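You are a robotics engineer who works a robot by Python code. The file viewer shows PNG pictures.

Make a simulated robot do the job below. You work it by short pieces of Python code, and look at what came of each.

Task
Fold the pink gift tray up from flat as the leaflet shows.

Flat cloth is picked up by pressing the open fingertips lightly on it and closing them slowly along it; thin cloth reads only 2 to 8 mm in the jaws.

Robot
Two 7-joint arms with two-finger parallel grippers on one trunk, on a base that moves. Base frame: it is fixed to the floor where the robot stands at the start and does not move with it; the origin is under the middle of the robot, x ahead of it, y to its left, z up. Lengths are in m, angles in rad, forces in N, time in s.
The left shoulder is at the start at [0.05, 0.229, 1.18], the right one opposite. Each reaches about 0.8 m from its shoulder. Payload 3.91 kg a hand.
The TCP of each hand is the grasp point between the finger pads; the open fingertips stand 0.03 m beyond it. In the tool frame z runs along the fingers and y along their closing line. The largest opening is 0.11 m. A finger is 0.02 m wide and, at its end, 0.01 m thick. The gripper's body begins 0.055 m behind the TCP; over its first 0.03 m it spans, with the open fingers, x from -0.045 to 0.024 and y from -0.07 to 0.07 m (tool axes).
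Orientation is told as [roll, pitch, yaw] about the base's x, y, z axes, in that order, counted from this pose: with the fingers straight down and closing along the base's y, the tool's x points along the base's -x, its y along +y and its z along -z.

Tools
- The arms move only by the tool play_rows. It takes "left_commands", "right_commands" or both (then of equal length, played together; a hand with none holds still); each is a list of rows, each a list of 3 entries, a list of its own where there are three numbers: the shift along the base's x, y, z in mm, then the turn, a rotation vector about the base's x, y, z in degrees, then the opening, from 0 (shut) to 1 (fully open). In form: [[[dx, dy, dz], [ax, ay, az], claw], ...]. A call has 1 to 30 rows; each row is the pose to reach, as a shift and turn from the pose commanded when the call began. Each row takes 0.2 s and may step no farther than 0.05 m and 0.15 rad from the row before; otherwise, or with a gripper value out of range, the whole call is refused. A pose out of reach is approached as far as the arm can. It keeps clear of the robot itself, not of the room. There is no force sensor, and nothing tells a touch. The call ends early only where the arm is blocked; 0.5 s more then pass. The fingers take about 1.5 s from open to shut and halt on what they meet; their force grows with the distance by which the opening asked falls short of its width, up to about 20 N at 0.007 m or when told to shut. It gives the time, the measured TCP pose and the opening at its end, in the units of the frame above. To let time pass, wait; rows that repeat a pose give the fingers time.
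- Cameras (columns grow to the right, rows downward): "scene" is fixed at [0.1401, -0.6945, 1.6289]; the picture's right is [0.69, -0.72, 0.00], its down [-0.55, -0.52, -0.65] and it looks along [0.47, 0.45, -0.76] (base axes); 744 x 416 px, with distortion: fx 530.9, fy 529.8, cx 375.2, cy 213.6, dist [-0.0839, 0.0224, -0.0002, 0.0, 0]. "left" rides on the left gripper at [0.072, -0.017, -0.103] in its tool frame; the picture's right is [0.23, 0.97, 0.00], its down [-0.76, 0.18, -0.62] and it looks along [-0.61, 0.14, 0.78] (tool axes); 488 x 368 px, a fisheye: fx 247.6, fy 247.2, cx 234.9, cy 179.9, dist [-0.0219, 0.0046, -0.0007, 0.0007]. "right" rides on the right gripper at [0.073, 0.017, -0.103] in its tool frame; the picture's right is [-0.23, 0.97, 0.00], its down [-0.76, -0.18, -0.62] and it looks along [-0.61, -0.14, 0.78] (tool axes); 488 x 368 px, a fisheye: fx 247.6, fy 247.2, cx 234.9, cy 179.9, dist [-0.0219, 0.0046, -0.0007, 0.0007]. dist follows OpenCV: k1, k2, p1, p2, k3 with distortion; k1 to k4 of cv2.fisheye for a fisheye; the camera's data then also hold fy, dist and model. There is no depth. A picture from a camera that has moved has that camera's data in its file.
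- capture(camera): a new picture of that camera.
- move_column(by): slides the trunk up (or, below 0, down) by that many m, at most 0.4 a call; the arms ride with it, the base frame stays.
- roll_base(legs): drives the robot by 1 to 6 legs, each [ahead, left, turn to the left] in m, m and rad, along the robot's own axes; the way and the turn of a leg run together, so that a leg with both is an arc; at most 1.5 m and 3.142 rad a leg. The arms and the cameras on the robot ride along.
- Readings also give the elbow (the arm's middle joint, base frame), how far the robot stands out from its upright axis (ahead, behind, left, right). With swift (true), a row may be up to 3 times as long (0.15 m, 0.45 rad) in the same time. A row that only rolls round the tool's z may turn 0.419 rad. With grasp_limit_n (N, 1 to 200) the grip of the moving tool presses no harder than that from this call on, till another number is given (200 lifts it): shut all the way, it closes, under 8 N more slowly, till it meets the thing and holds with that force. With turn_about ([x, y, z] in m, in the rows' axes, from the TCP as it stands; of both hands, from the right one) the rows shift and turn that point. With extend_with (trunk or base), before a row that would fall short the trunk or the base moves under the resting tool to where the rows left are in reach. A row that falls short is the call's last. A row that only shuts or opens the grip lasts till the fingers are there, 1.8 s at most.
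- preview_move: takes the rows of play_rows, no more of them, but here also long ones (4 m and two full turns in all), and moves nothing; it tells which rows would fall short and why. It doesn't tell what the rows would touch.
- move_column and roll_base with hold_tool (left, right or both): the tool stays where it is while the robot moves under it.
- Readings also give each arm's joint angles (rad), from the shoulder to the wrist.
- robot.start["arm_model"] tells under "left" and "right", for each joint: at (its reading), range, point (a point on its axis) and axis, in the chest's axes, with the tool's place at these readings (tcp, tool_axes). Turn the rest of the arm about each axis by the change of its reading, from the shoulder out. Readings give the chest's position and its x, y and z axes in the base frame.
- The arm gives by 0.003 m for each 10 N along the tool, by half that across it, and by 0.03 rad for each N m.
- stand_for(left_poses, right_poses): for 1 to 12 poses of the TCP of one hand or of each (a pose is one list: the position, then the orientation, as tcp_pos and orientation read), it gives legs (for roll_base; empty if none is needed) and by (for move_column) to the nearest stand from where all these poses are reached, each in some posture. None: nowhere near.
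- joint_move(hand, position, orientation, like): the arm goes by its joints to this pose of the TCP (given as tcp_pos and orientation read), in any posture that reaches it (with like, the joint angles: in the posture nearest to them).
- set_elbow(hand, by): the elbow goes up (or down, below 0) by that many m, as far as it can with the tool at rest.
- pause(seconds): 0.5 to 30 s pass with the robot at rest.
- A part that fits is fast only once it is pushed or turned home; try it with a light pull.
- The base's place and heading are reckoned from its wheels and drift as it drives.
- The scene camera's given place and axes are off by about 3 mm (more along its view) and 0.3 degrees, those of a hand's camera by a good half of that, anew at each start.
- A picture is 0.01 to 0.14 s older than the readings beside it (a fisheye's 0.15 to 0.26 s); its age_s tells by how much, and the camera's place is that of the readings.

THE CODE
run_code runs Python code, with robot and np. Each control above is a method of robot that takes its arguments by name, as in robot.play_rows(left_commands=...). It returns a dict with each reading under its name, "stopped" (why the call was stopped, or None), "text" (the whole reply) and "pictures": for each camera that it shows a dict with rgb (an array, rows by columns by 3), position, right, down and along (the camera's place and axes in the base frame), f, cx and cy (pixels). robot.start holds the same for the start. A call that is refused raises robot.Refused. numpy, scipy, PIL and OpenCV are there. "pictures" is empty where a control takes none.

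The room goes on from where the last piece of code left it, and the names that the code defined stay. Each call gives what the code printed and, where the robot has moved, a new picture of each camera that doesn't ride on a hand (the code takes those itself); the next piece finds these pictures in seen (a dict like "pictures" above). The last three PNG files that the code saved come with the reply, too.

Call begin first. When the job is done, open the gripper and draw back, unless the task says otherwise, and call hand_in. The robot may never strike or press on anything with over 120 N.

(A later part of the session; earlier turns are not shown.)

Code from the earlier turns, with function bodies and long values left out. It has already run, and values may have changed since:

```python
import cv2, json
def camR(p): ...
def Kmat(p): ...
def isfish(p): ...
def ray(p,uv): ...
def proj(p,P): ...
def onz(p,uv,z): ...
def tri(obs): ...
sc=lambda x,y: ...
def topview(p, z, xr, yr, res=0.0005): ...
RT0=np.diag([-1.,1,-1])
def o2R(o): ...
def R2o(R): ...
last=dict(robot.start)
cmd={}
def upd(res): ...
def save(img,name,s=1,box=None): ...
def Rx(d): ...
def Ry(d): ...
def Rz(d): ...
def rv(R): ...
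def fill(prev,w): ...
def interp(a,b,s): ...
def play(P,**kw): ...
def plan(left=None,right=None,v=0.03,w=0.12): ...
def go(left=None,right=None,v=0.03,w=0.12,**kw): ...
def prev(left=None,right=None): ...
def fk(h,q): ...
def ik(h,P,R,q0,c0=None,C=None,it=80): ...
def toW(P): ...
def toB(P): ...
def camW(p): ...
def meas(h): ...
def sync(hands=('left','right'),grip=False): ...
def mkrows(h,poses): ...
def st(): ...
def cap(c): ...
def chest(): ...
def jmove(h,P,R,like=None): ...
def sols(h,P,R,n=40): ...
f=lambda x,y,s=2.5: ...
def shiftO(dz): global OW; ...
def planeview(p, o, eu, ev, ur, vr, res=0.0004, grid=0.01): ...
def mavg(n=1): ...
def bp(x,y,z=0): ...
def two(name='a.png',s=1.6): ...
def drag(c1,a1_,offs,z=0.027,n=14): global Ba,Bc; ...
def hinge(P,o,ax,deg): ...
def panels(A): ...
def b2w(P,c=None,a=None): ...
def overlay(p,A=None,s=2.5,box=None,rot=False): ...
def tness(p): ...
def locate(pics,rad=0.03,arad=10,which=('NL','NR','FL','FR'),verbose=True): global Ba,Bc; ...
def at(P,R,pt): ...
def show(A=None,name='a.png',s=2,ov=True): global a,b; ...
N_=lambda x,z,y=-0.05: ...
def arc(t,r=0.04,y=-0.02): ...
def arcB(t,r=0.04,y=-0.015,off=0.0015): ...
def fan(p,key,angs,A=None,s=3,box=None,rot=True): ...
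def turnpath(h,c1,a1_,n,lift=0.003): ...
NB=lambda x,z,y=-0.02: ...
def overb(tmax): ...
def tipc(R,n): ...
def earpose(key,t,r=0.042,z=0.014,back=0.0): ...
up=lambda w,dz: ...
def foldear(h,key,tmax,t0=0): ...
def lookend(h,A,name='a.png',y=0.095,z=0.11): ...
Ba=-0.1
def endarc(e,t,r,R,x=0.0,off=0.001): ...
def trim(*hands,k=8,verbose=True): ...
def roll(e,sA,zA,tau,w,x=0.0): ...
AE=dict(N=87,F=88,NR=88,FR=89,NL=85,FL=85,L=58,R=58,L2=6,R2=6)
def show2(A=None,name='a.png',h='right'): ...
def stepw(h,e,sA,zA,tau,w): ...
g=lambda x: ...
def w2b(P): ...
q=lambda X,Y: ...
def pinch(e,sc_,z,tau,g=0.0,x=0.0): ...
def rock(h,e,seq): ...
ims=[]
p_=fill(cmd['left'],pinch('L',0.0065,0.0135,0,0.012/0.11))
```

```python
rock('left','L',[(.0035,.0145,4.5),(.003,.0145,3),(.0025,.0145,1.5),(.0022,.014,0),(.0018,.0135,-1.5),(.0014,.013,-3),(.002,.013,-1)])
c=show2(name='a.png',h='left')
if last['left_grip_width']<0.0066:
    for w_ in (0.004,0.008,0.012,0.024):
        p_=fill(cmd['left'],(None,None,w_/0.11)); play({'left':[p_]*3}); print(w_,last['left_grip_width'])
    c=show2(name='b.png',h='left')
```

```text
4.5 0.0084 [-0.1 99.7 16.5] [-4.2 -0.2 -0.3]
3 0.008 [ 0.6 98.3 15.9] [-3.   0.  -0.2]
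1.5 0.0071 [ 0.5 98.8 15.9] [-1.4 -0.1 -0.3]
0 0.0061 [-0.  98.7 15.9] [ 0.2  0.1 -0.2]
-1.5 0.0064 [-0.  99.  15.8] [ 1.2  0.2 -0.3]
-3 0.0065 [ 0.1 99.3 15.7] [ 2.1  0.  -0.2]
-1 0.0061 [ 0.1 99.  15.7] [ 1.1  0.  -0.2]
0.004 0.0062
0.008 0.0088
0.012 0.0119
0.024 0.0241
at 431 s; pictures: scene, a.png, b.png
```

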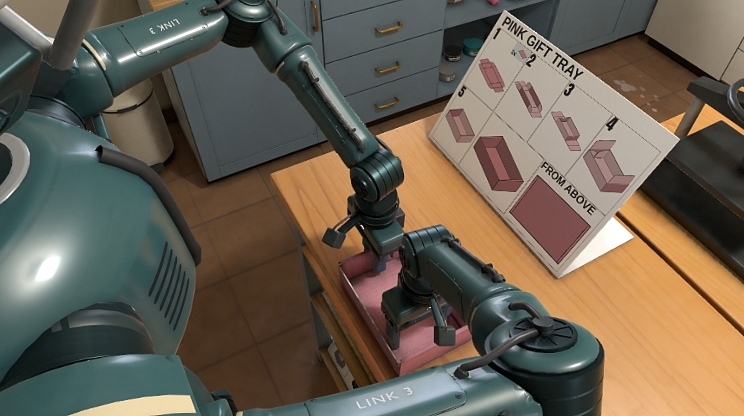

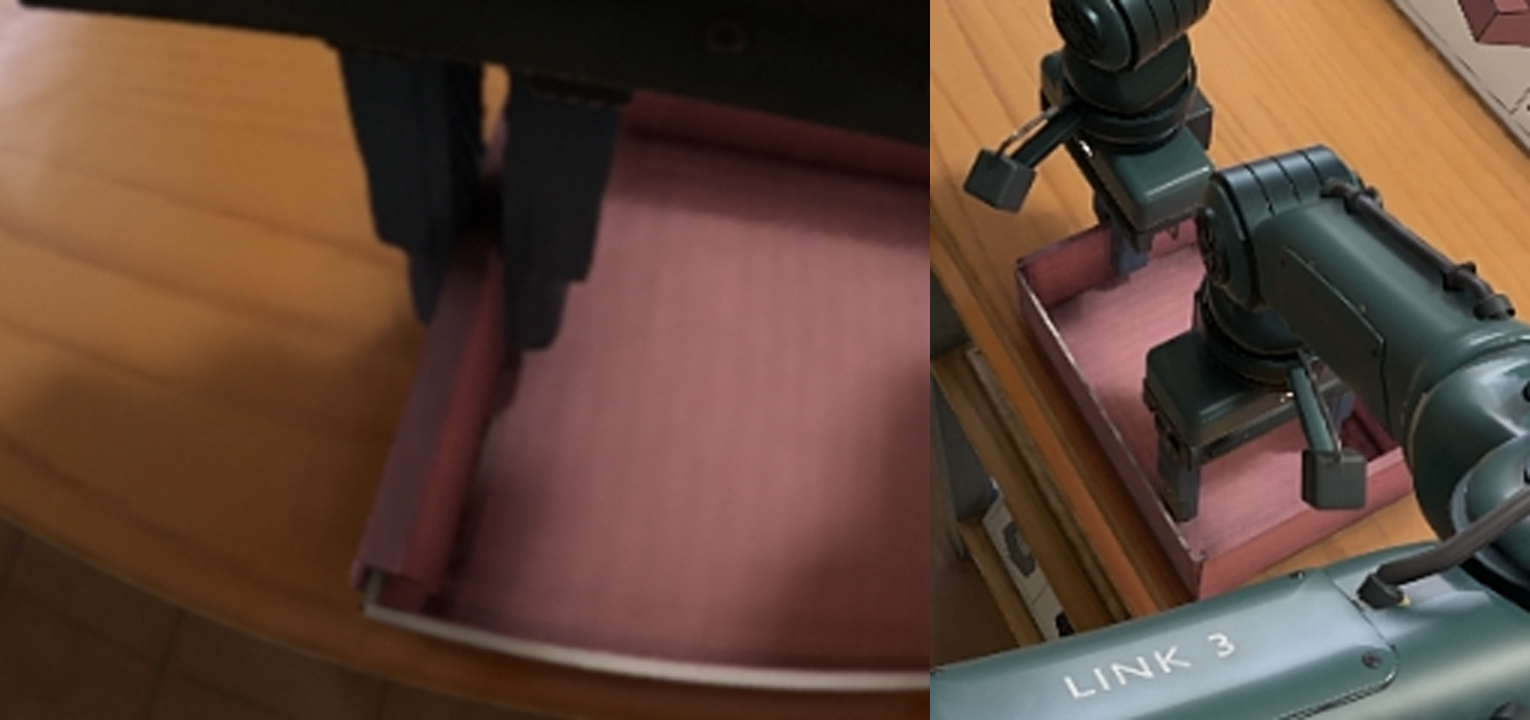

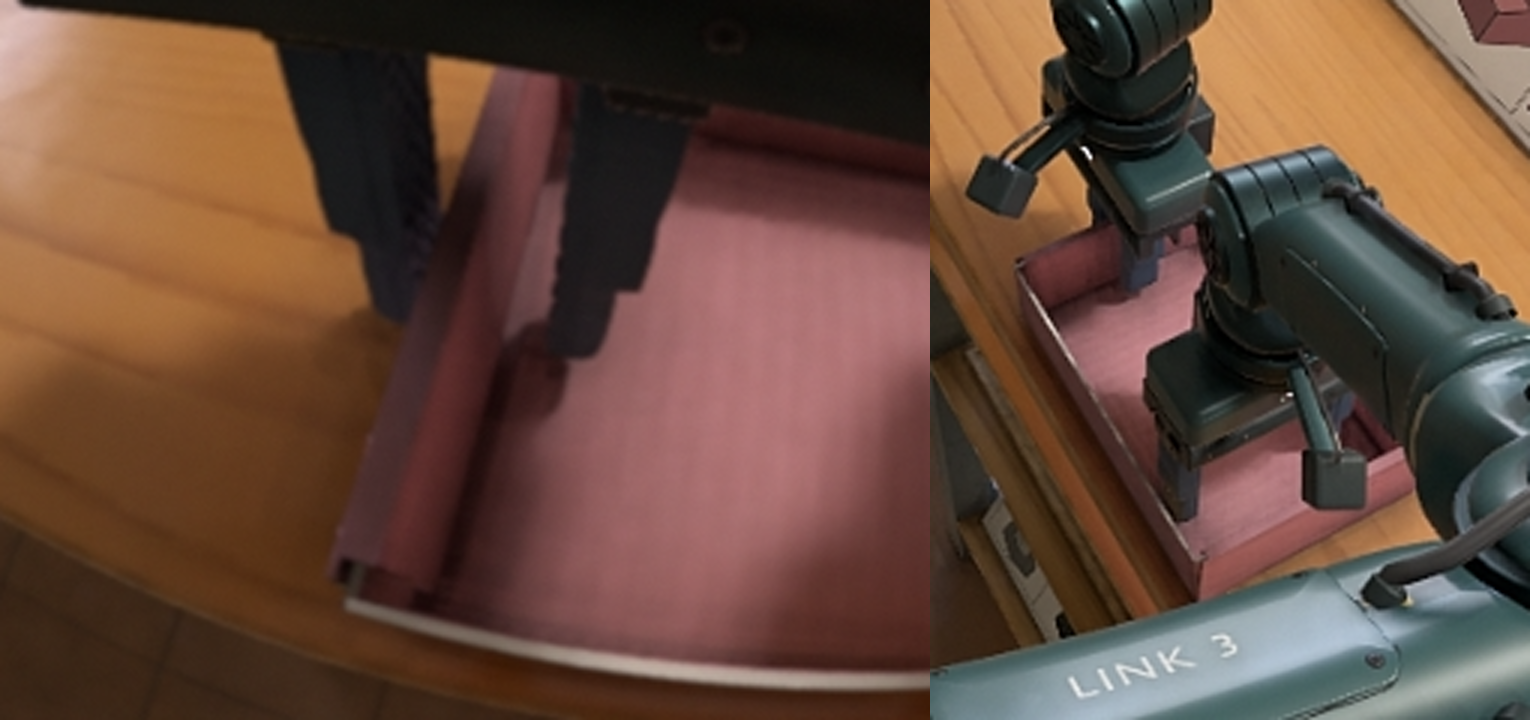

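```python
go(left=(cmd['left'][0]+[0,0,0.07],),v=0.012)
go(right=(bp(0,-0.05,0.04),),v=0.005); go(right=(bp(0,-0.05,0.12),),v=0.02)
go(left=(bp(-0.02,0.11,0.13),Rz(Ba-15)@RT0,1),right=(bp(-0.02,-0.11,0.13),Rz(Ba+15)@RT0,1))
AE.update(L=90,L2=180,NL=90,FL=90,NR=90,FR=90)
upd(robot.pause(seconds=1)); a,b=cap('left'),cap('right')
save(g(a['rgb'][:240,40:400][::-1,::-1]),'a.png',4); save(g(b['rgb'][:240,70:430][::-1,::-1]),'b.png',4)
```

```text
at 440 s; pictures: scene, a.png, b.png
```

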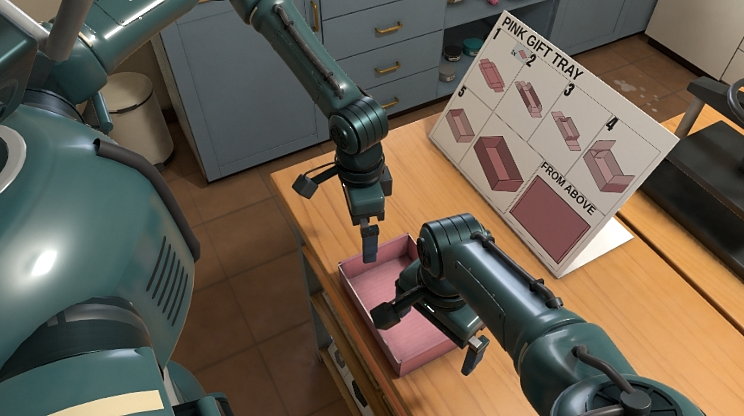

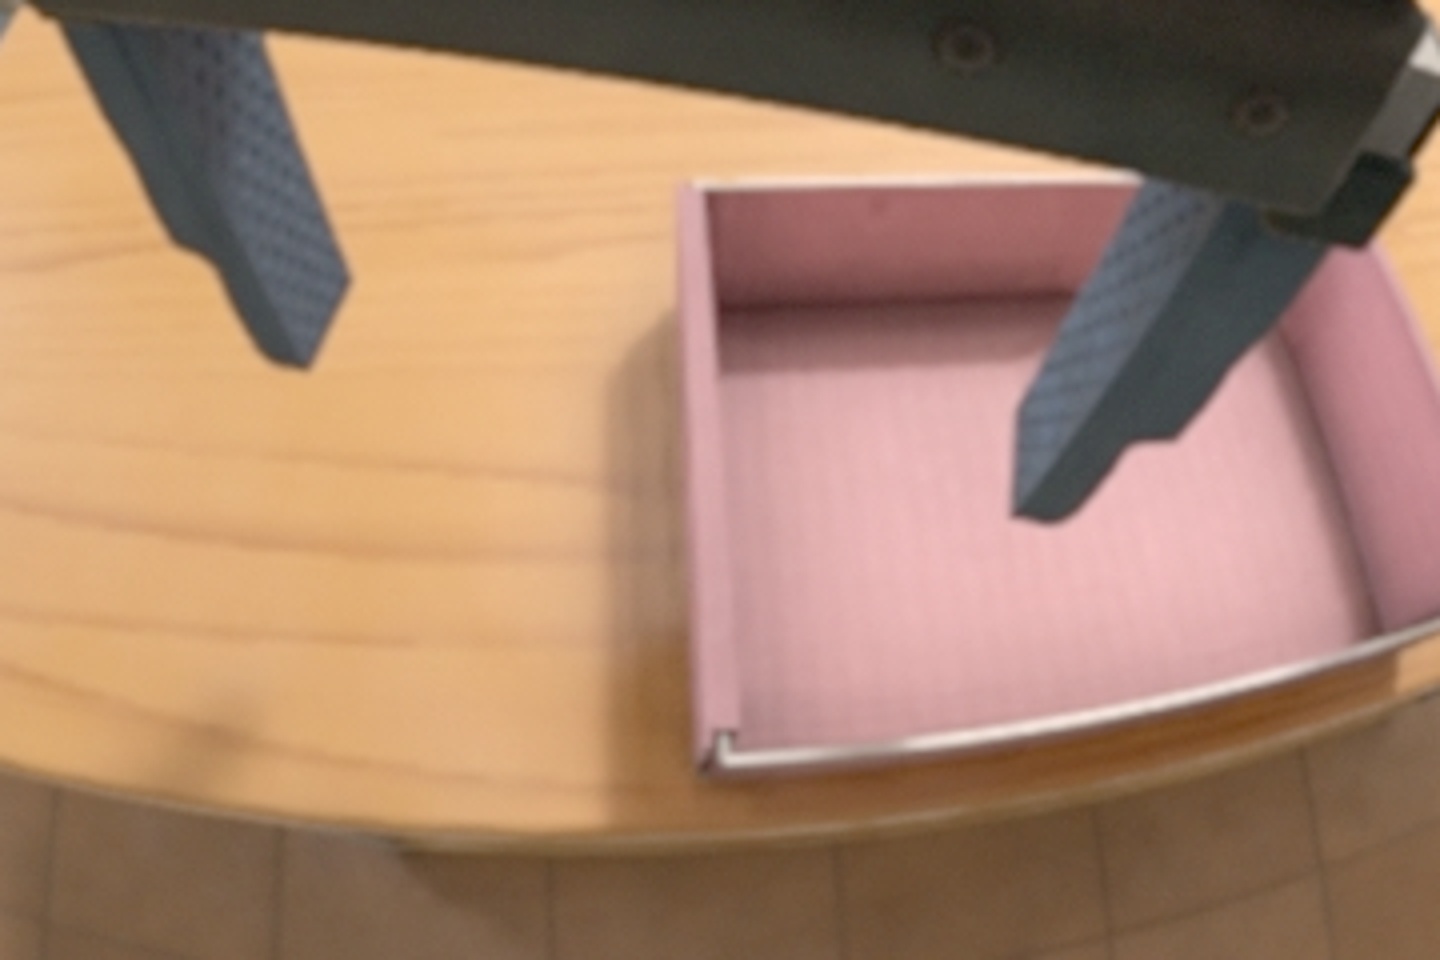

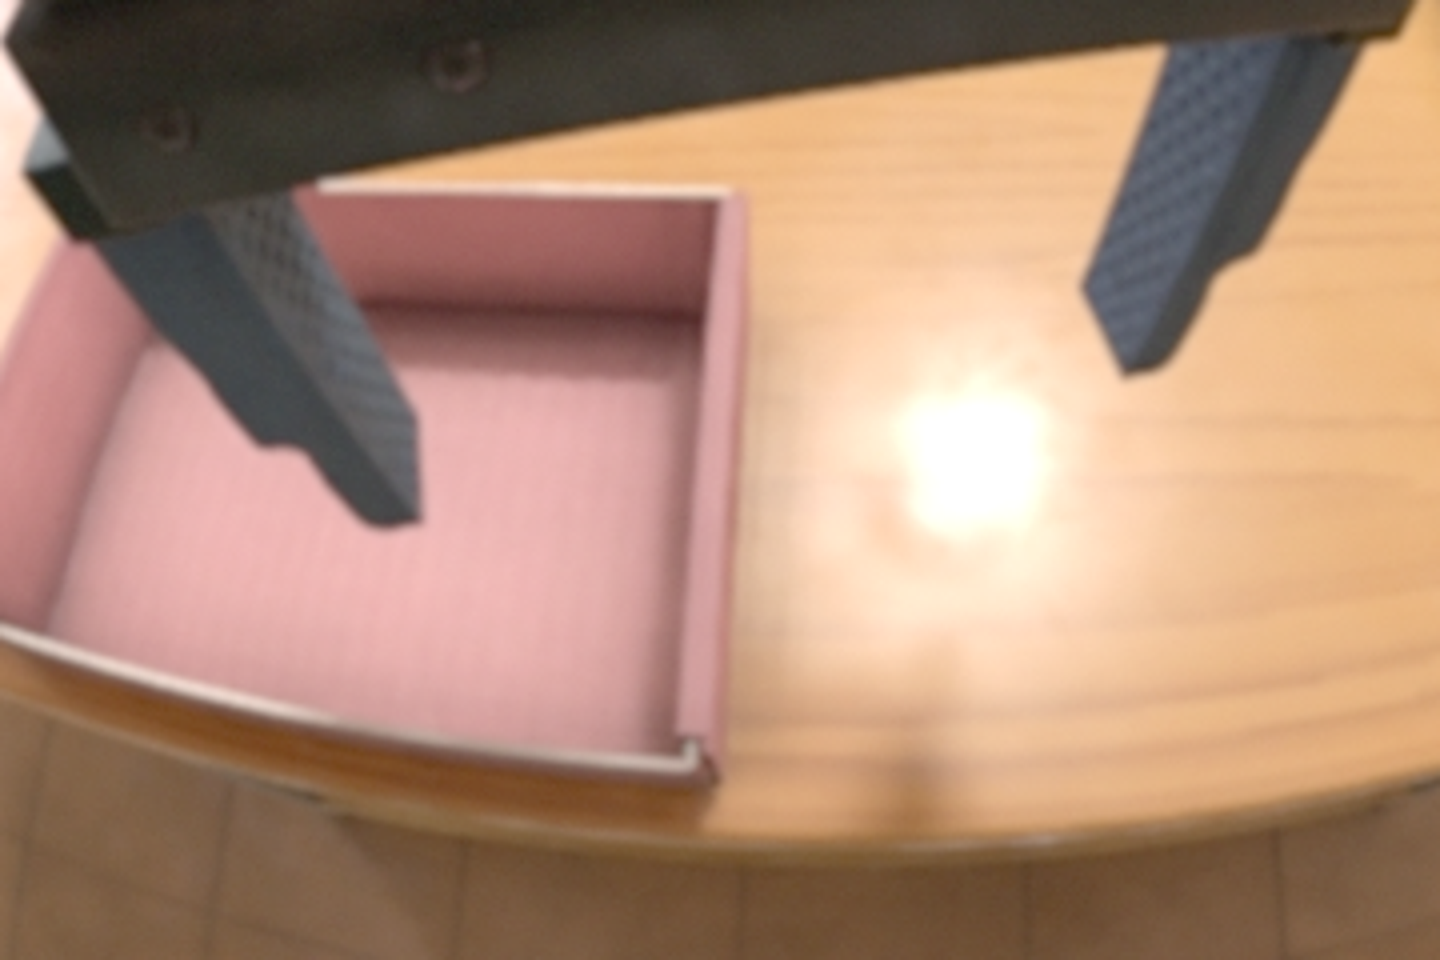

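```python
RGl=Rz(Ba+90)@RT0
go(right=([0.08,-0.27,0.2],Rz(90)@RT0,1),left=([0.13,0.04,0.14],RT0,0.3))
go(left=(bp(0.0665,0.0,0.105),RGl,0.3)); trim('left',k=4)
RLt=Rx(-60)@RGl; RRv=Rx(60)@Rz(90)@RT0
prev(left=[([0.148,0.0,0.16],RGl),([0.148,0.03,0.155],RLt)],right=[([0.082,-0.22,0.2],RRv),([0.082,-0.11,0.2],RRv)])
st()
```

```text
trim left [ 0.9 -0.  -0.6] sd [0.5 0.2 0.6] [-0.2  -0.11 -0.11]
every row is in reach
left [147.4   0.9 105. ] [ 0.3 -0.1 89.8] w 0.0328 err [-1.3  0.7  0. ] [ 0.1  0.3 -0.1] q [ 1.63  0.06 -2.11  1.26  1.82 -1.09  2.68] elb [ 14. 230. 432.]
right [  79.7 -269.6  200.4] [ 0.1 -0.5 89.7] w 0.1097 err [-0.3  0.4  0.4] [ 0.5  0.1 -0.3] q [ 1.95  1.   -2.15  1.95  1.67 -1.25 -0.68] elb [-115. -479.  476.]
t 448.7 stopped None
at 449 s; pictures: scene
```

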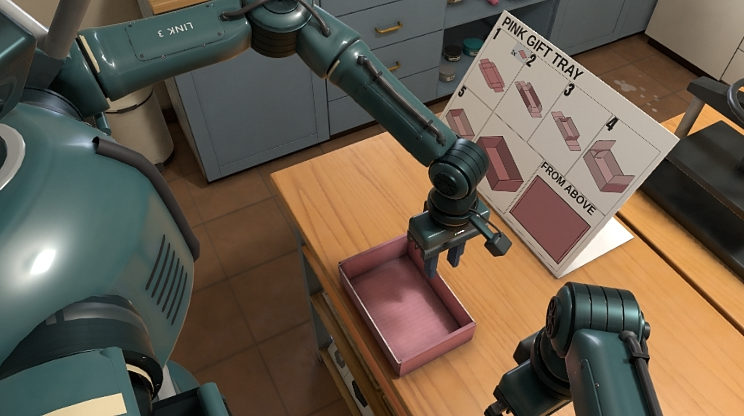

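```python
go(left=(bp(0.0665,0.0,0.05),),v=0.012)
go(left=(None,None,0),grasp_limit_n=20); print(last['left_grip_width'])
go(left=([0.148,0.0,0.16],),v=0.012)
go(left=([0.148,0.03,0.155],RLt),right=([0.082,-0.22,0.2],RRv),w=0.08)
go(right=([0.082,-0.115,0.2],),v=0.015); upd(robot.pause(seconds=1)); st()
b=cap('right'); save(g(b['rgb'][::-1,::-1]),'a.png',3)
```

```text
0.0014
left [148.3  29.7 155.9] [-0.4 59.6 89.4] w 0.0014 err [ 0.3 -0.3  0.9] [ 0.4 -0.1 -0.2] q [ 1.18  0.64 -1.54  1.47  2.31 -0.74  1.83] elb [-54. 400. 328.]
right [  82.  -114.8  199.6] [  0.1 -60.3  89.7] w 0.1097 err [-0.   0.2 -0.4] [ 0.3  0.1 -0.2] q [ 1.39  1.04 -1.76  1.86  2.49 -0.67 -1.4 ] elb [-115. -488.  388.]
t 459.3 stopped None
at 459 s; pictures: scene, a.png
```

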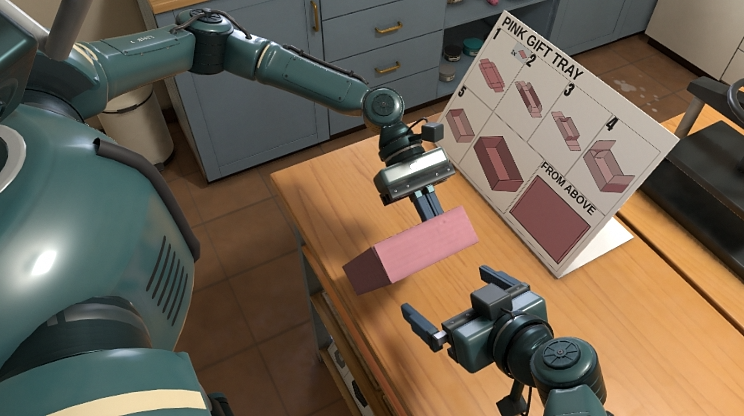

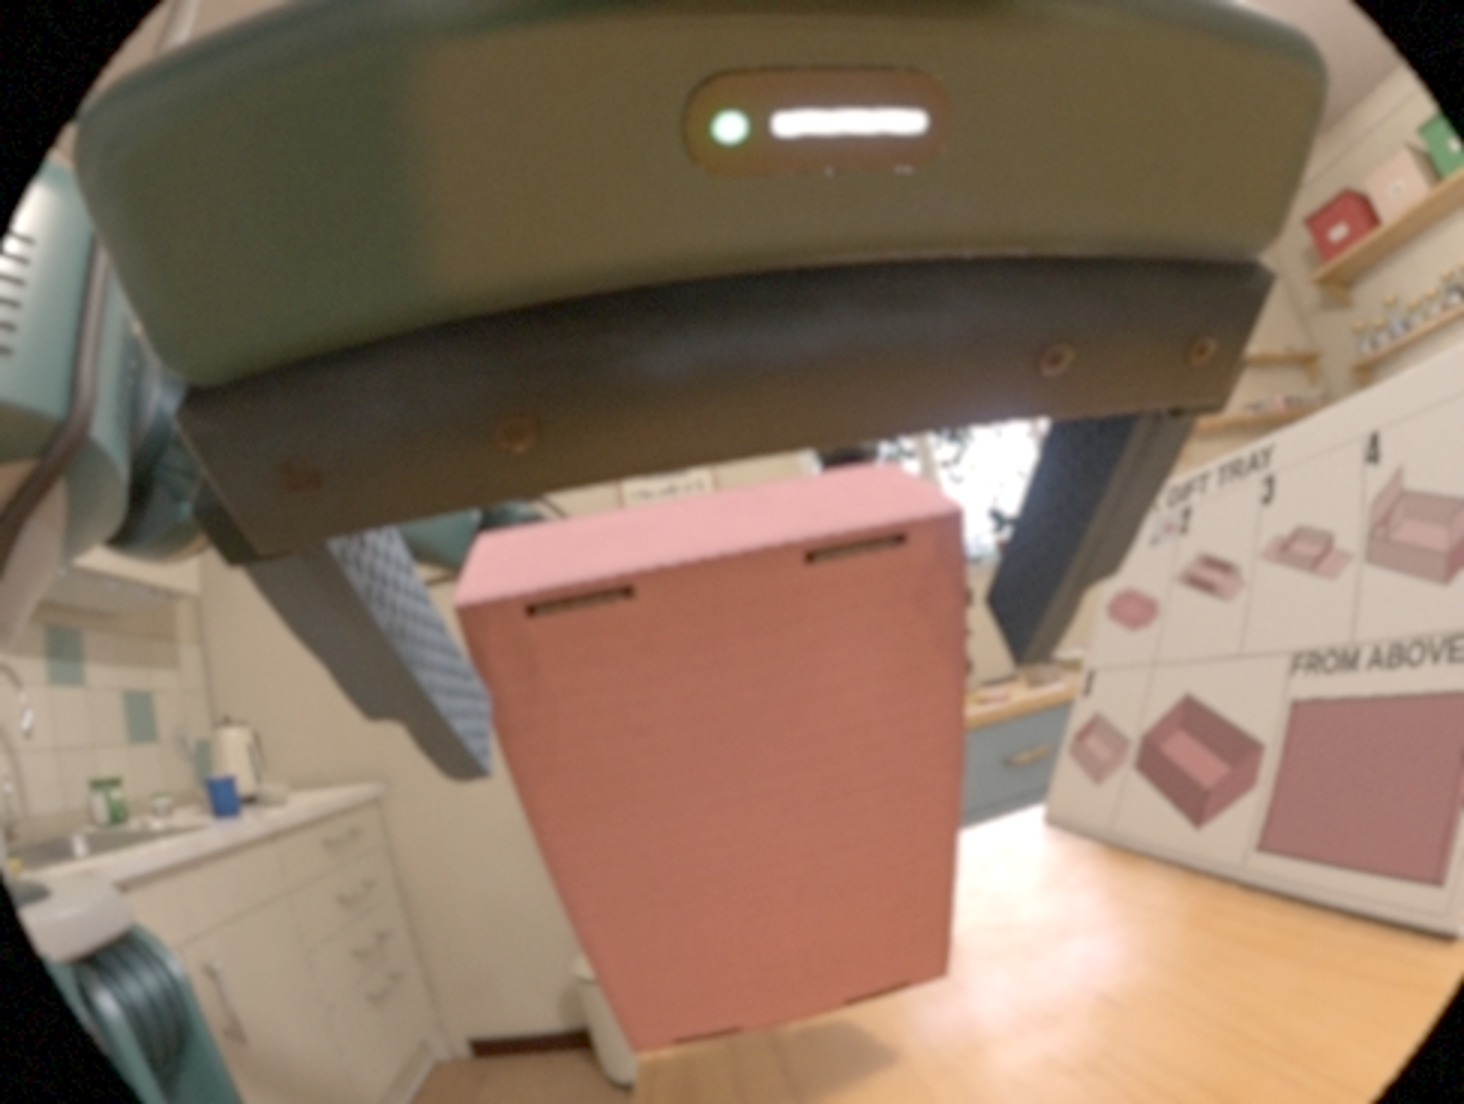

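```python
save(g(b['rgb'][::-1,::-1]),'a.png',9,(160,160,320,220))
go(right=([0.082,-0.25,0.2],),v=0.025)
go(left=([0.148,0.0,0.16],RGl),w=0.08)
Bc=np.array([0.0822,0.0004,0]); Ba=0.0
prev(left=turnpath('left',[0.15,0.0],-180,10,0)+[([0.084,0.03,0.155],Rx(-60)@Rz(-90)@RT0)])
```

```text
every row is in reach
at 464 s; pictures: scene, a.png
```

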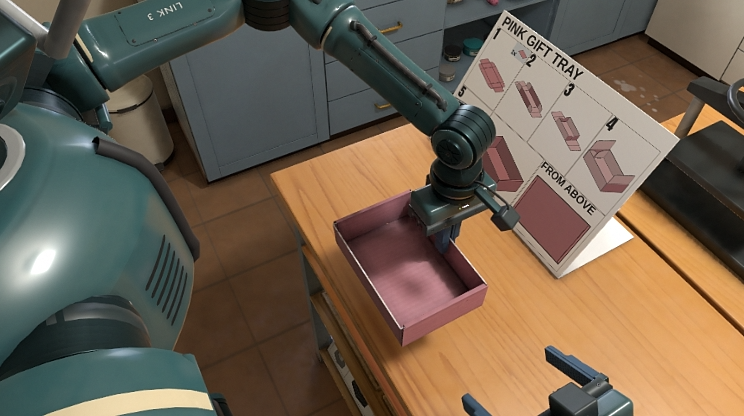

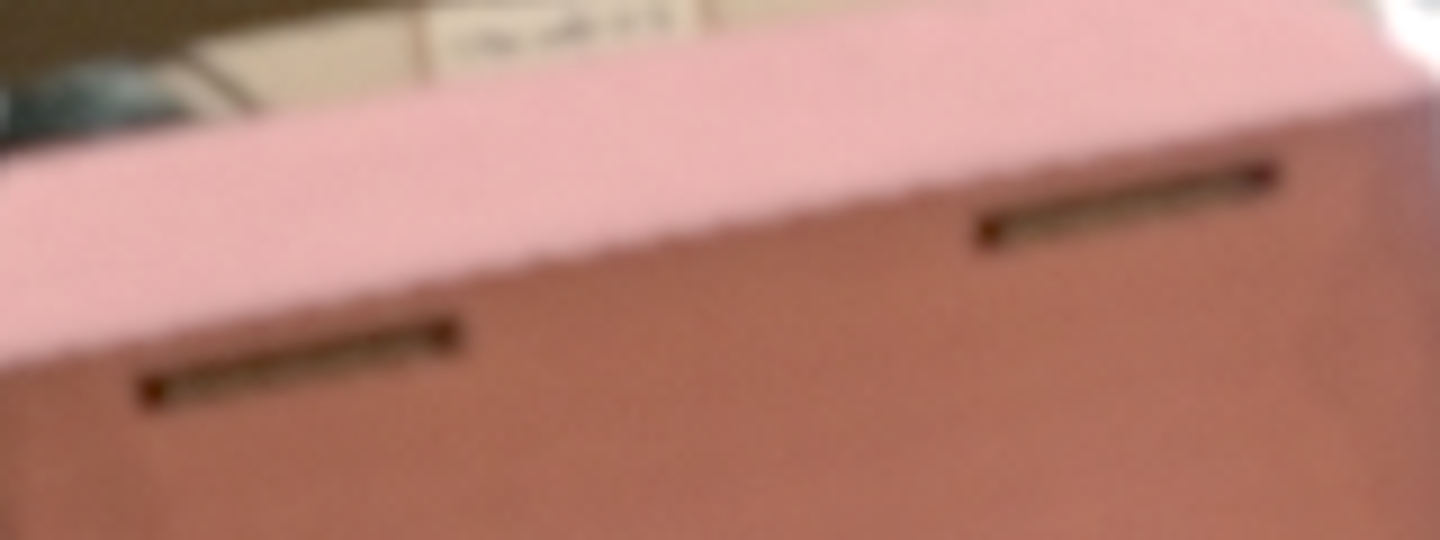

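```python
go(left=turnpath('left',[0.15,0.0],-180,28,0),w=0.14)
go(left=([0.084,0.03,0.155],Rx(-60)@Rz(-90)@RT0),right=([0.15,-0.22,0.2],),w=0.08)
go(right=([0.15,-0.115,0.2],),v=0.015); upd(robot.pause(seconds=1)); st()
b=cap('right'); save(g(b['rgb'][::-1,::-1]),'a.png',2); save(g(b['rgb'][::-1,::-1]),'b.png',8,(150,155,330,230))
```

```text
left [ 83.3  30.9 155. ] [  0.6 -59.9 -90.3] w 0.0014 err [-0.7  0.9  0. ] [ 0.1 -0.3  0.2] q [ 1.09  0.78 -1.5   1.76  2.1  -0.62 -1.13] elb [-93. 429. 318.]
right [ 150.  -115.9  199. ] [  0.1 -60.2  89.8] w 0.1097 err [-0.  -0.9 -1. ] [ 0.2  0.1 -0.1] q [ 1.3   0.88 -1.59  1.56  2.47 -0.84 -1.41] elb [ -80. -457.  366.]
t 476.6 stopped None
at 477 s; pictures: scene, a.png, b.png
```

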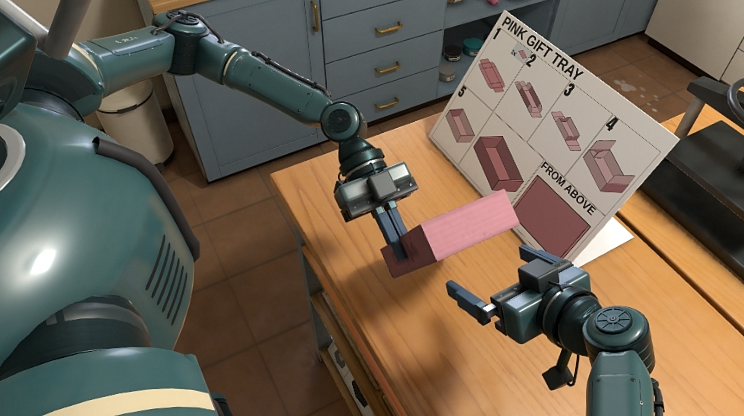

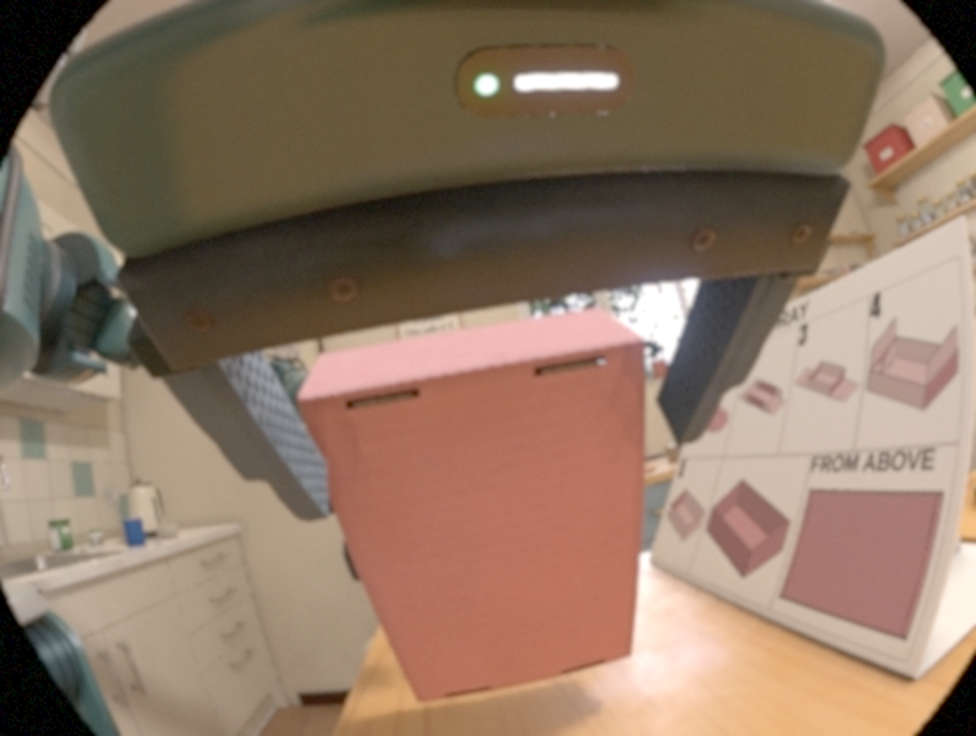

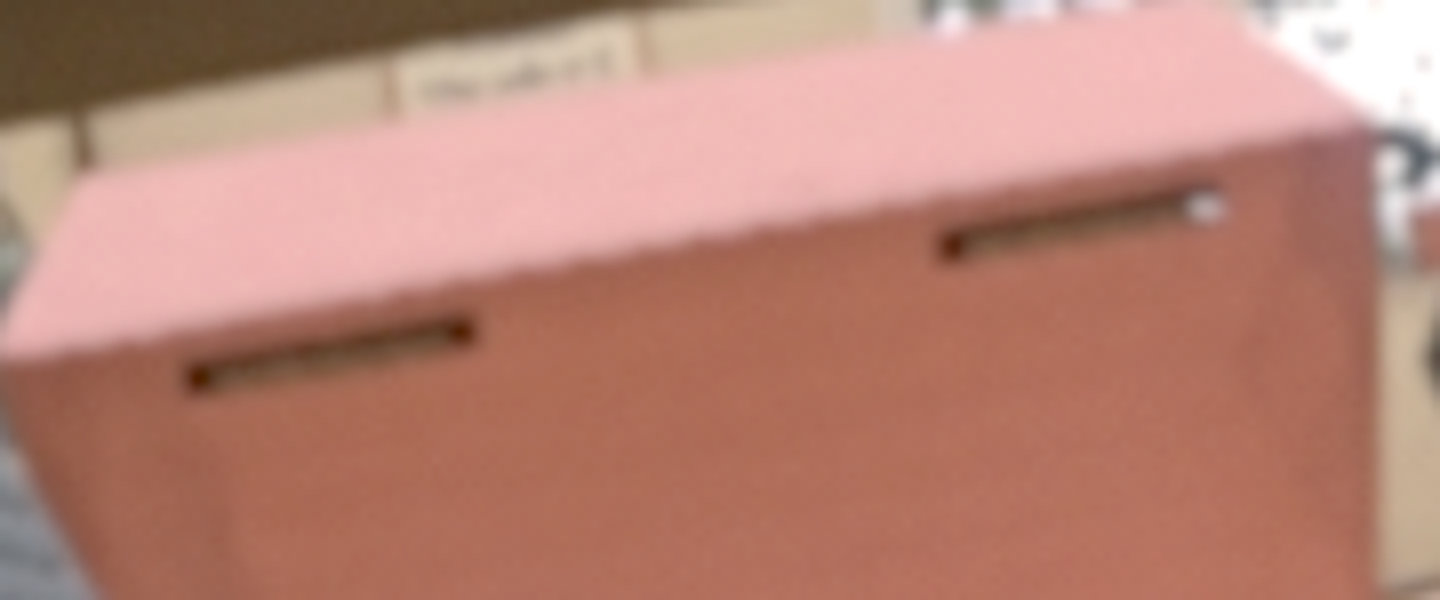

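```python
go(right=[([0.12,-0.27,0.2],),([0.04,-0.33,0.24],Rz(45)@RT0)],v=0.025)
Bc=np.array([0.167,0.004,0]); Ba=20.0
Rf=Rz(Ba-90)@RT0
go(left=(bp(-0.0665,0,0.15),Rf),w=0.08)
go(left=(bp(-0.0665,0,0.065),),v=0.012)
go(left=(bp(-0.0665,0,0.0498),),v=0.003); st()
p_=fill(cmd['left'],(None,None,0.05)); play({'left':[p_]*3})
go(left=(None,None,0.4))
go(left=(bp(-0.0665,0,0.13),),v=0.015)
go(left=(bp(0.0,0.03,0.16),Rf,1)); upd(robot.pause(seconds=1)); a=cap('left')
save(np.hstack([overlay(a,AE,s=3,rot=True,box=(90,0,400,240)),cv2.resize(g(a['rgb'][:240,90:400]),None,fx=3,fy=3,interpolation=cv2.INTER_CUBIC)[::-1,::-1]]),'a.png')
go(left=([0.03,0.28,0.26],Rz(-45)@RT0,1),right=([0.0,-0.4,0.26],))
upd(robot.pause(seconds=10)); st()
s_=cap('scene'); save(s_,'b.png',5,(350,190,560,380))
```

```text
left [104.7 -18.7  49.9] [  0.5  -0.1 -69.8] w 0.0014 err [0.2 0.1 0.1] [ 0.1 -0.5  0.2] q [ 1.48  0.05 -2.06  1.34  1.59 -1.07  0.08] elb [  9. 227. 382.]
right [  42.2 -328.6  239.1] [-0.1 -0.2 44.7] w 0.1097 err [ 2.2  1.4 -0.9] [ 0.  -0.2 -0.3] q [ 1.72  1.31 -1.71  2.07  1.6  -1.55 -0.01] elb [-189. -527.  433.]
t 487.1 stopped None
left [ 27.9 281.9 260.1] [  0.4  -0.1 -45.1] w 0.1099 err [-2.1  1.9  0.1] [ 0.2 -0.4 -0.1] q [ 2.1   1.15 -2.07  2.13  1.74 -1.46  0.12] elb [-174.  504.  482.]
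right [ 3.000e-01 -4.009e+02  2.605e+02] [-0.1 -0.2 44.7] w 0.1097 err [ 0.3 -0.9  0.5] [ 0.  -0.2 -0.3] q [ 1.76  1.56 -1.64  2.1   1.63 -1.67 -0.22] elb [-264. -538.  421.]
t 505.9 stopped None
at 506 s; pictures: scene, a.png, b.png
```

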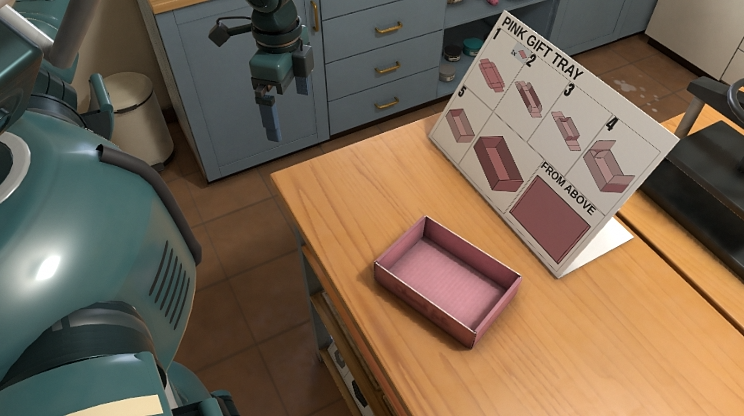

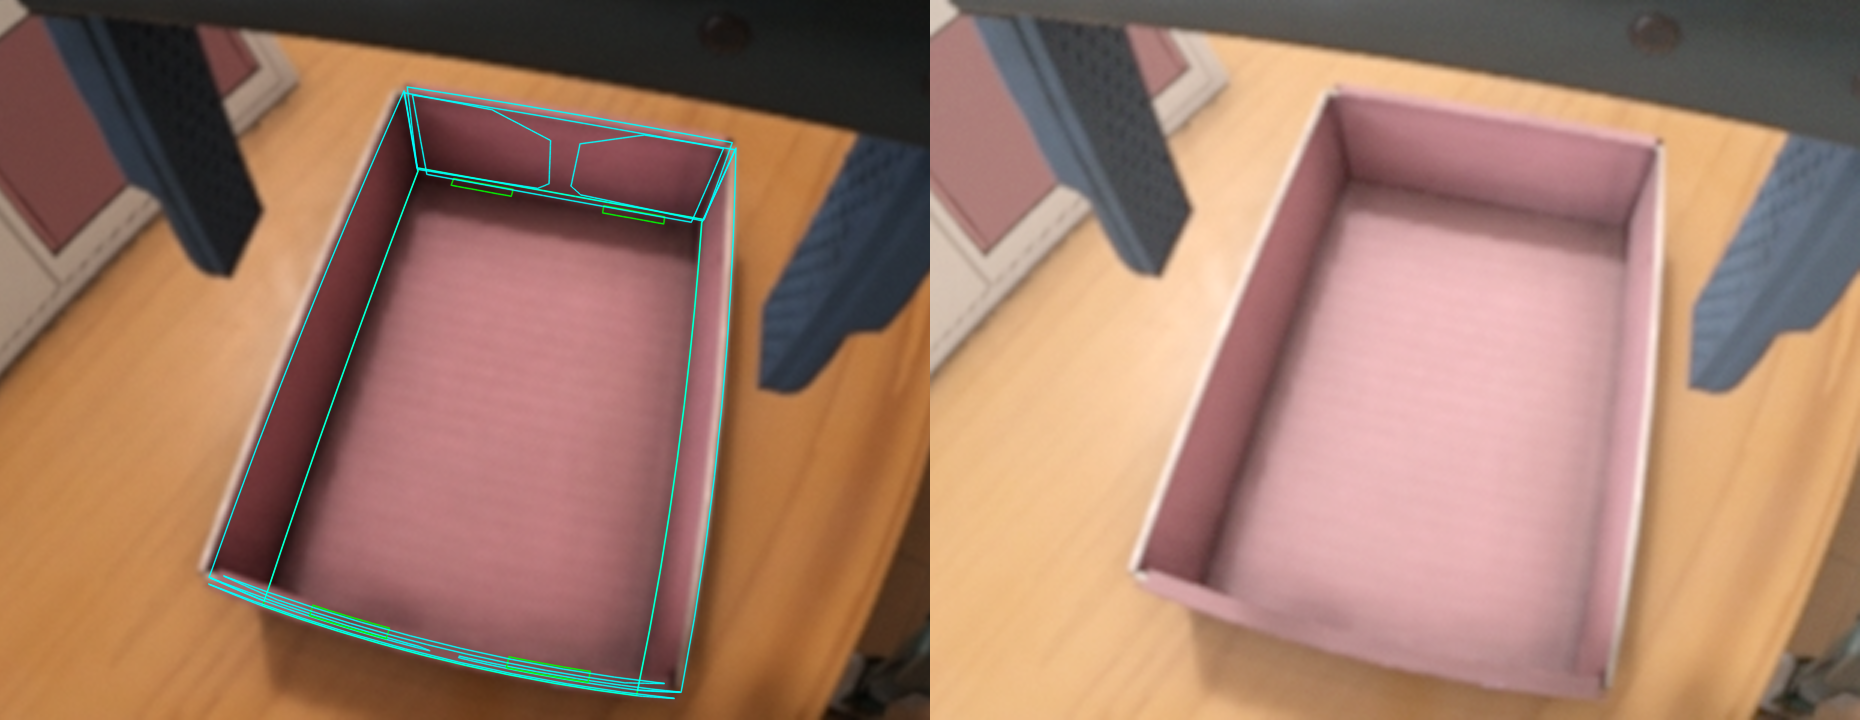

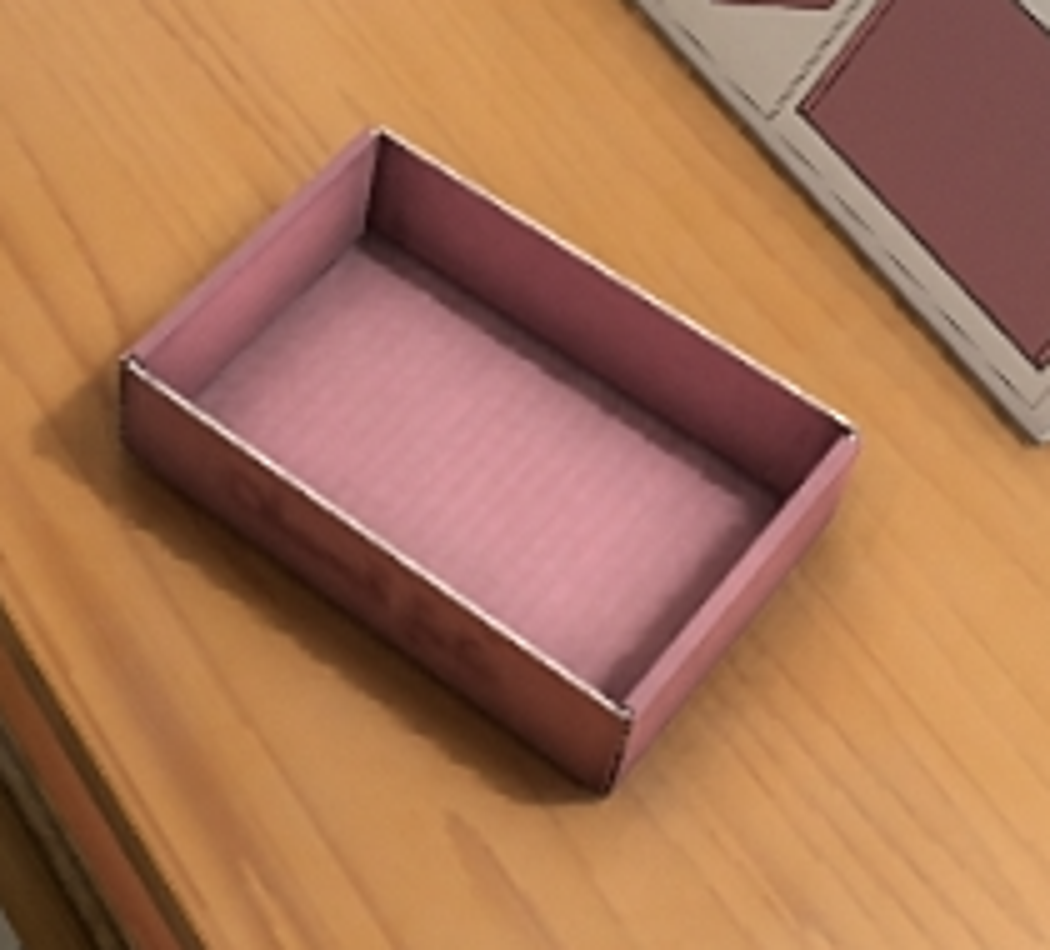

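Request:
hand_in()

```text
Handed in.
```

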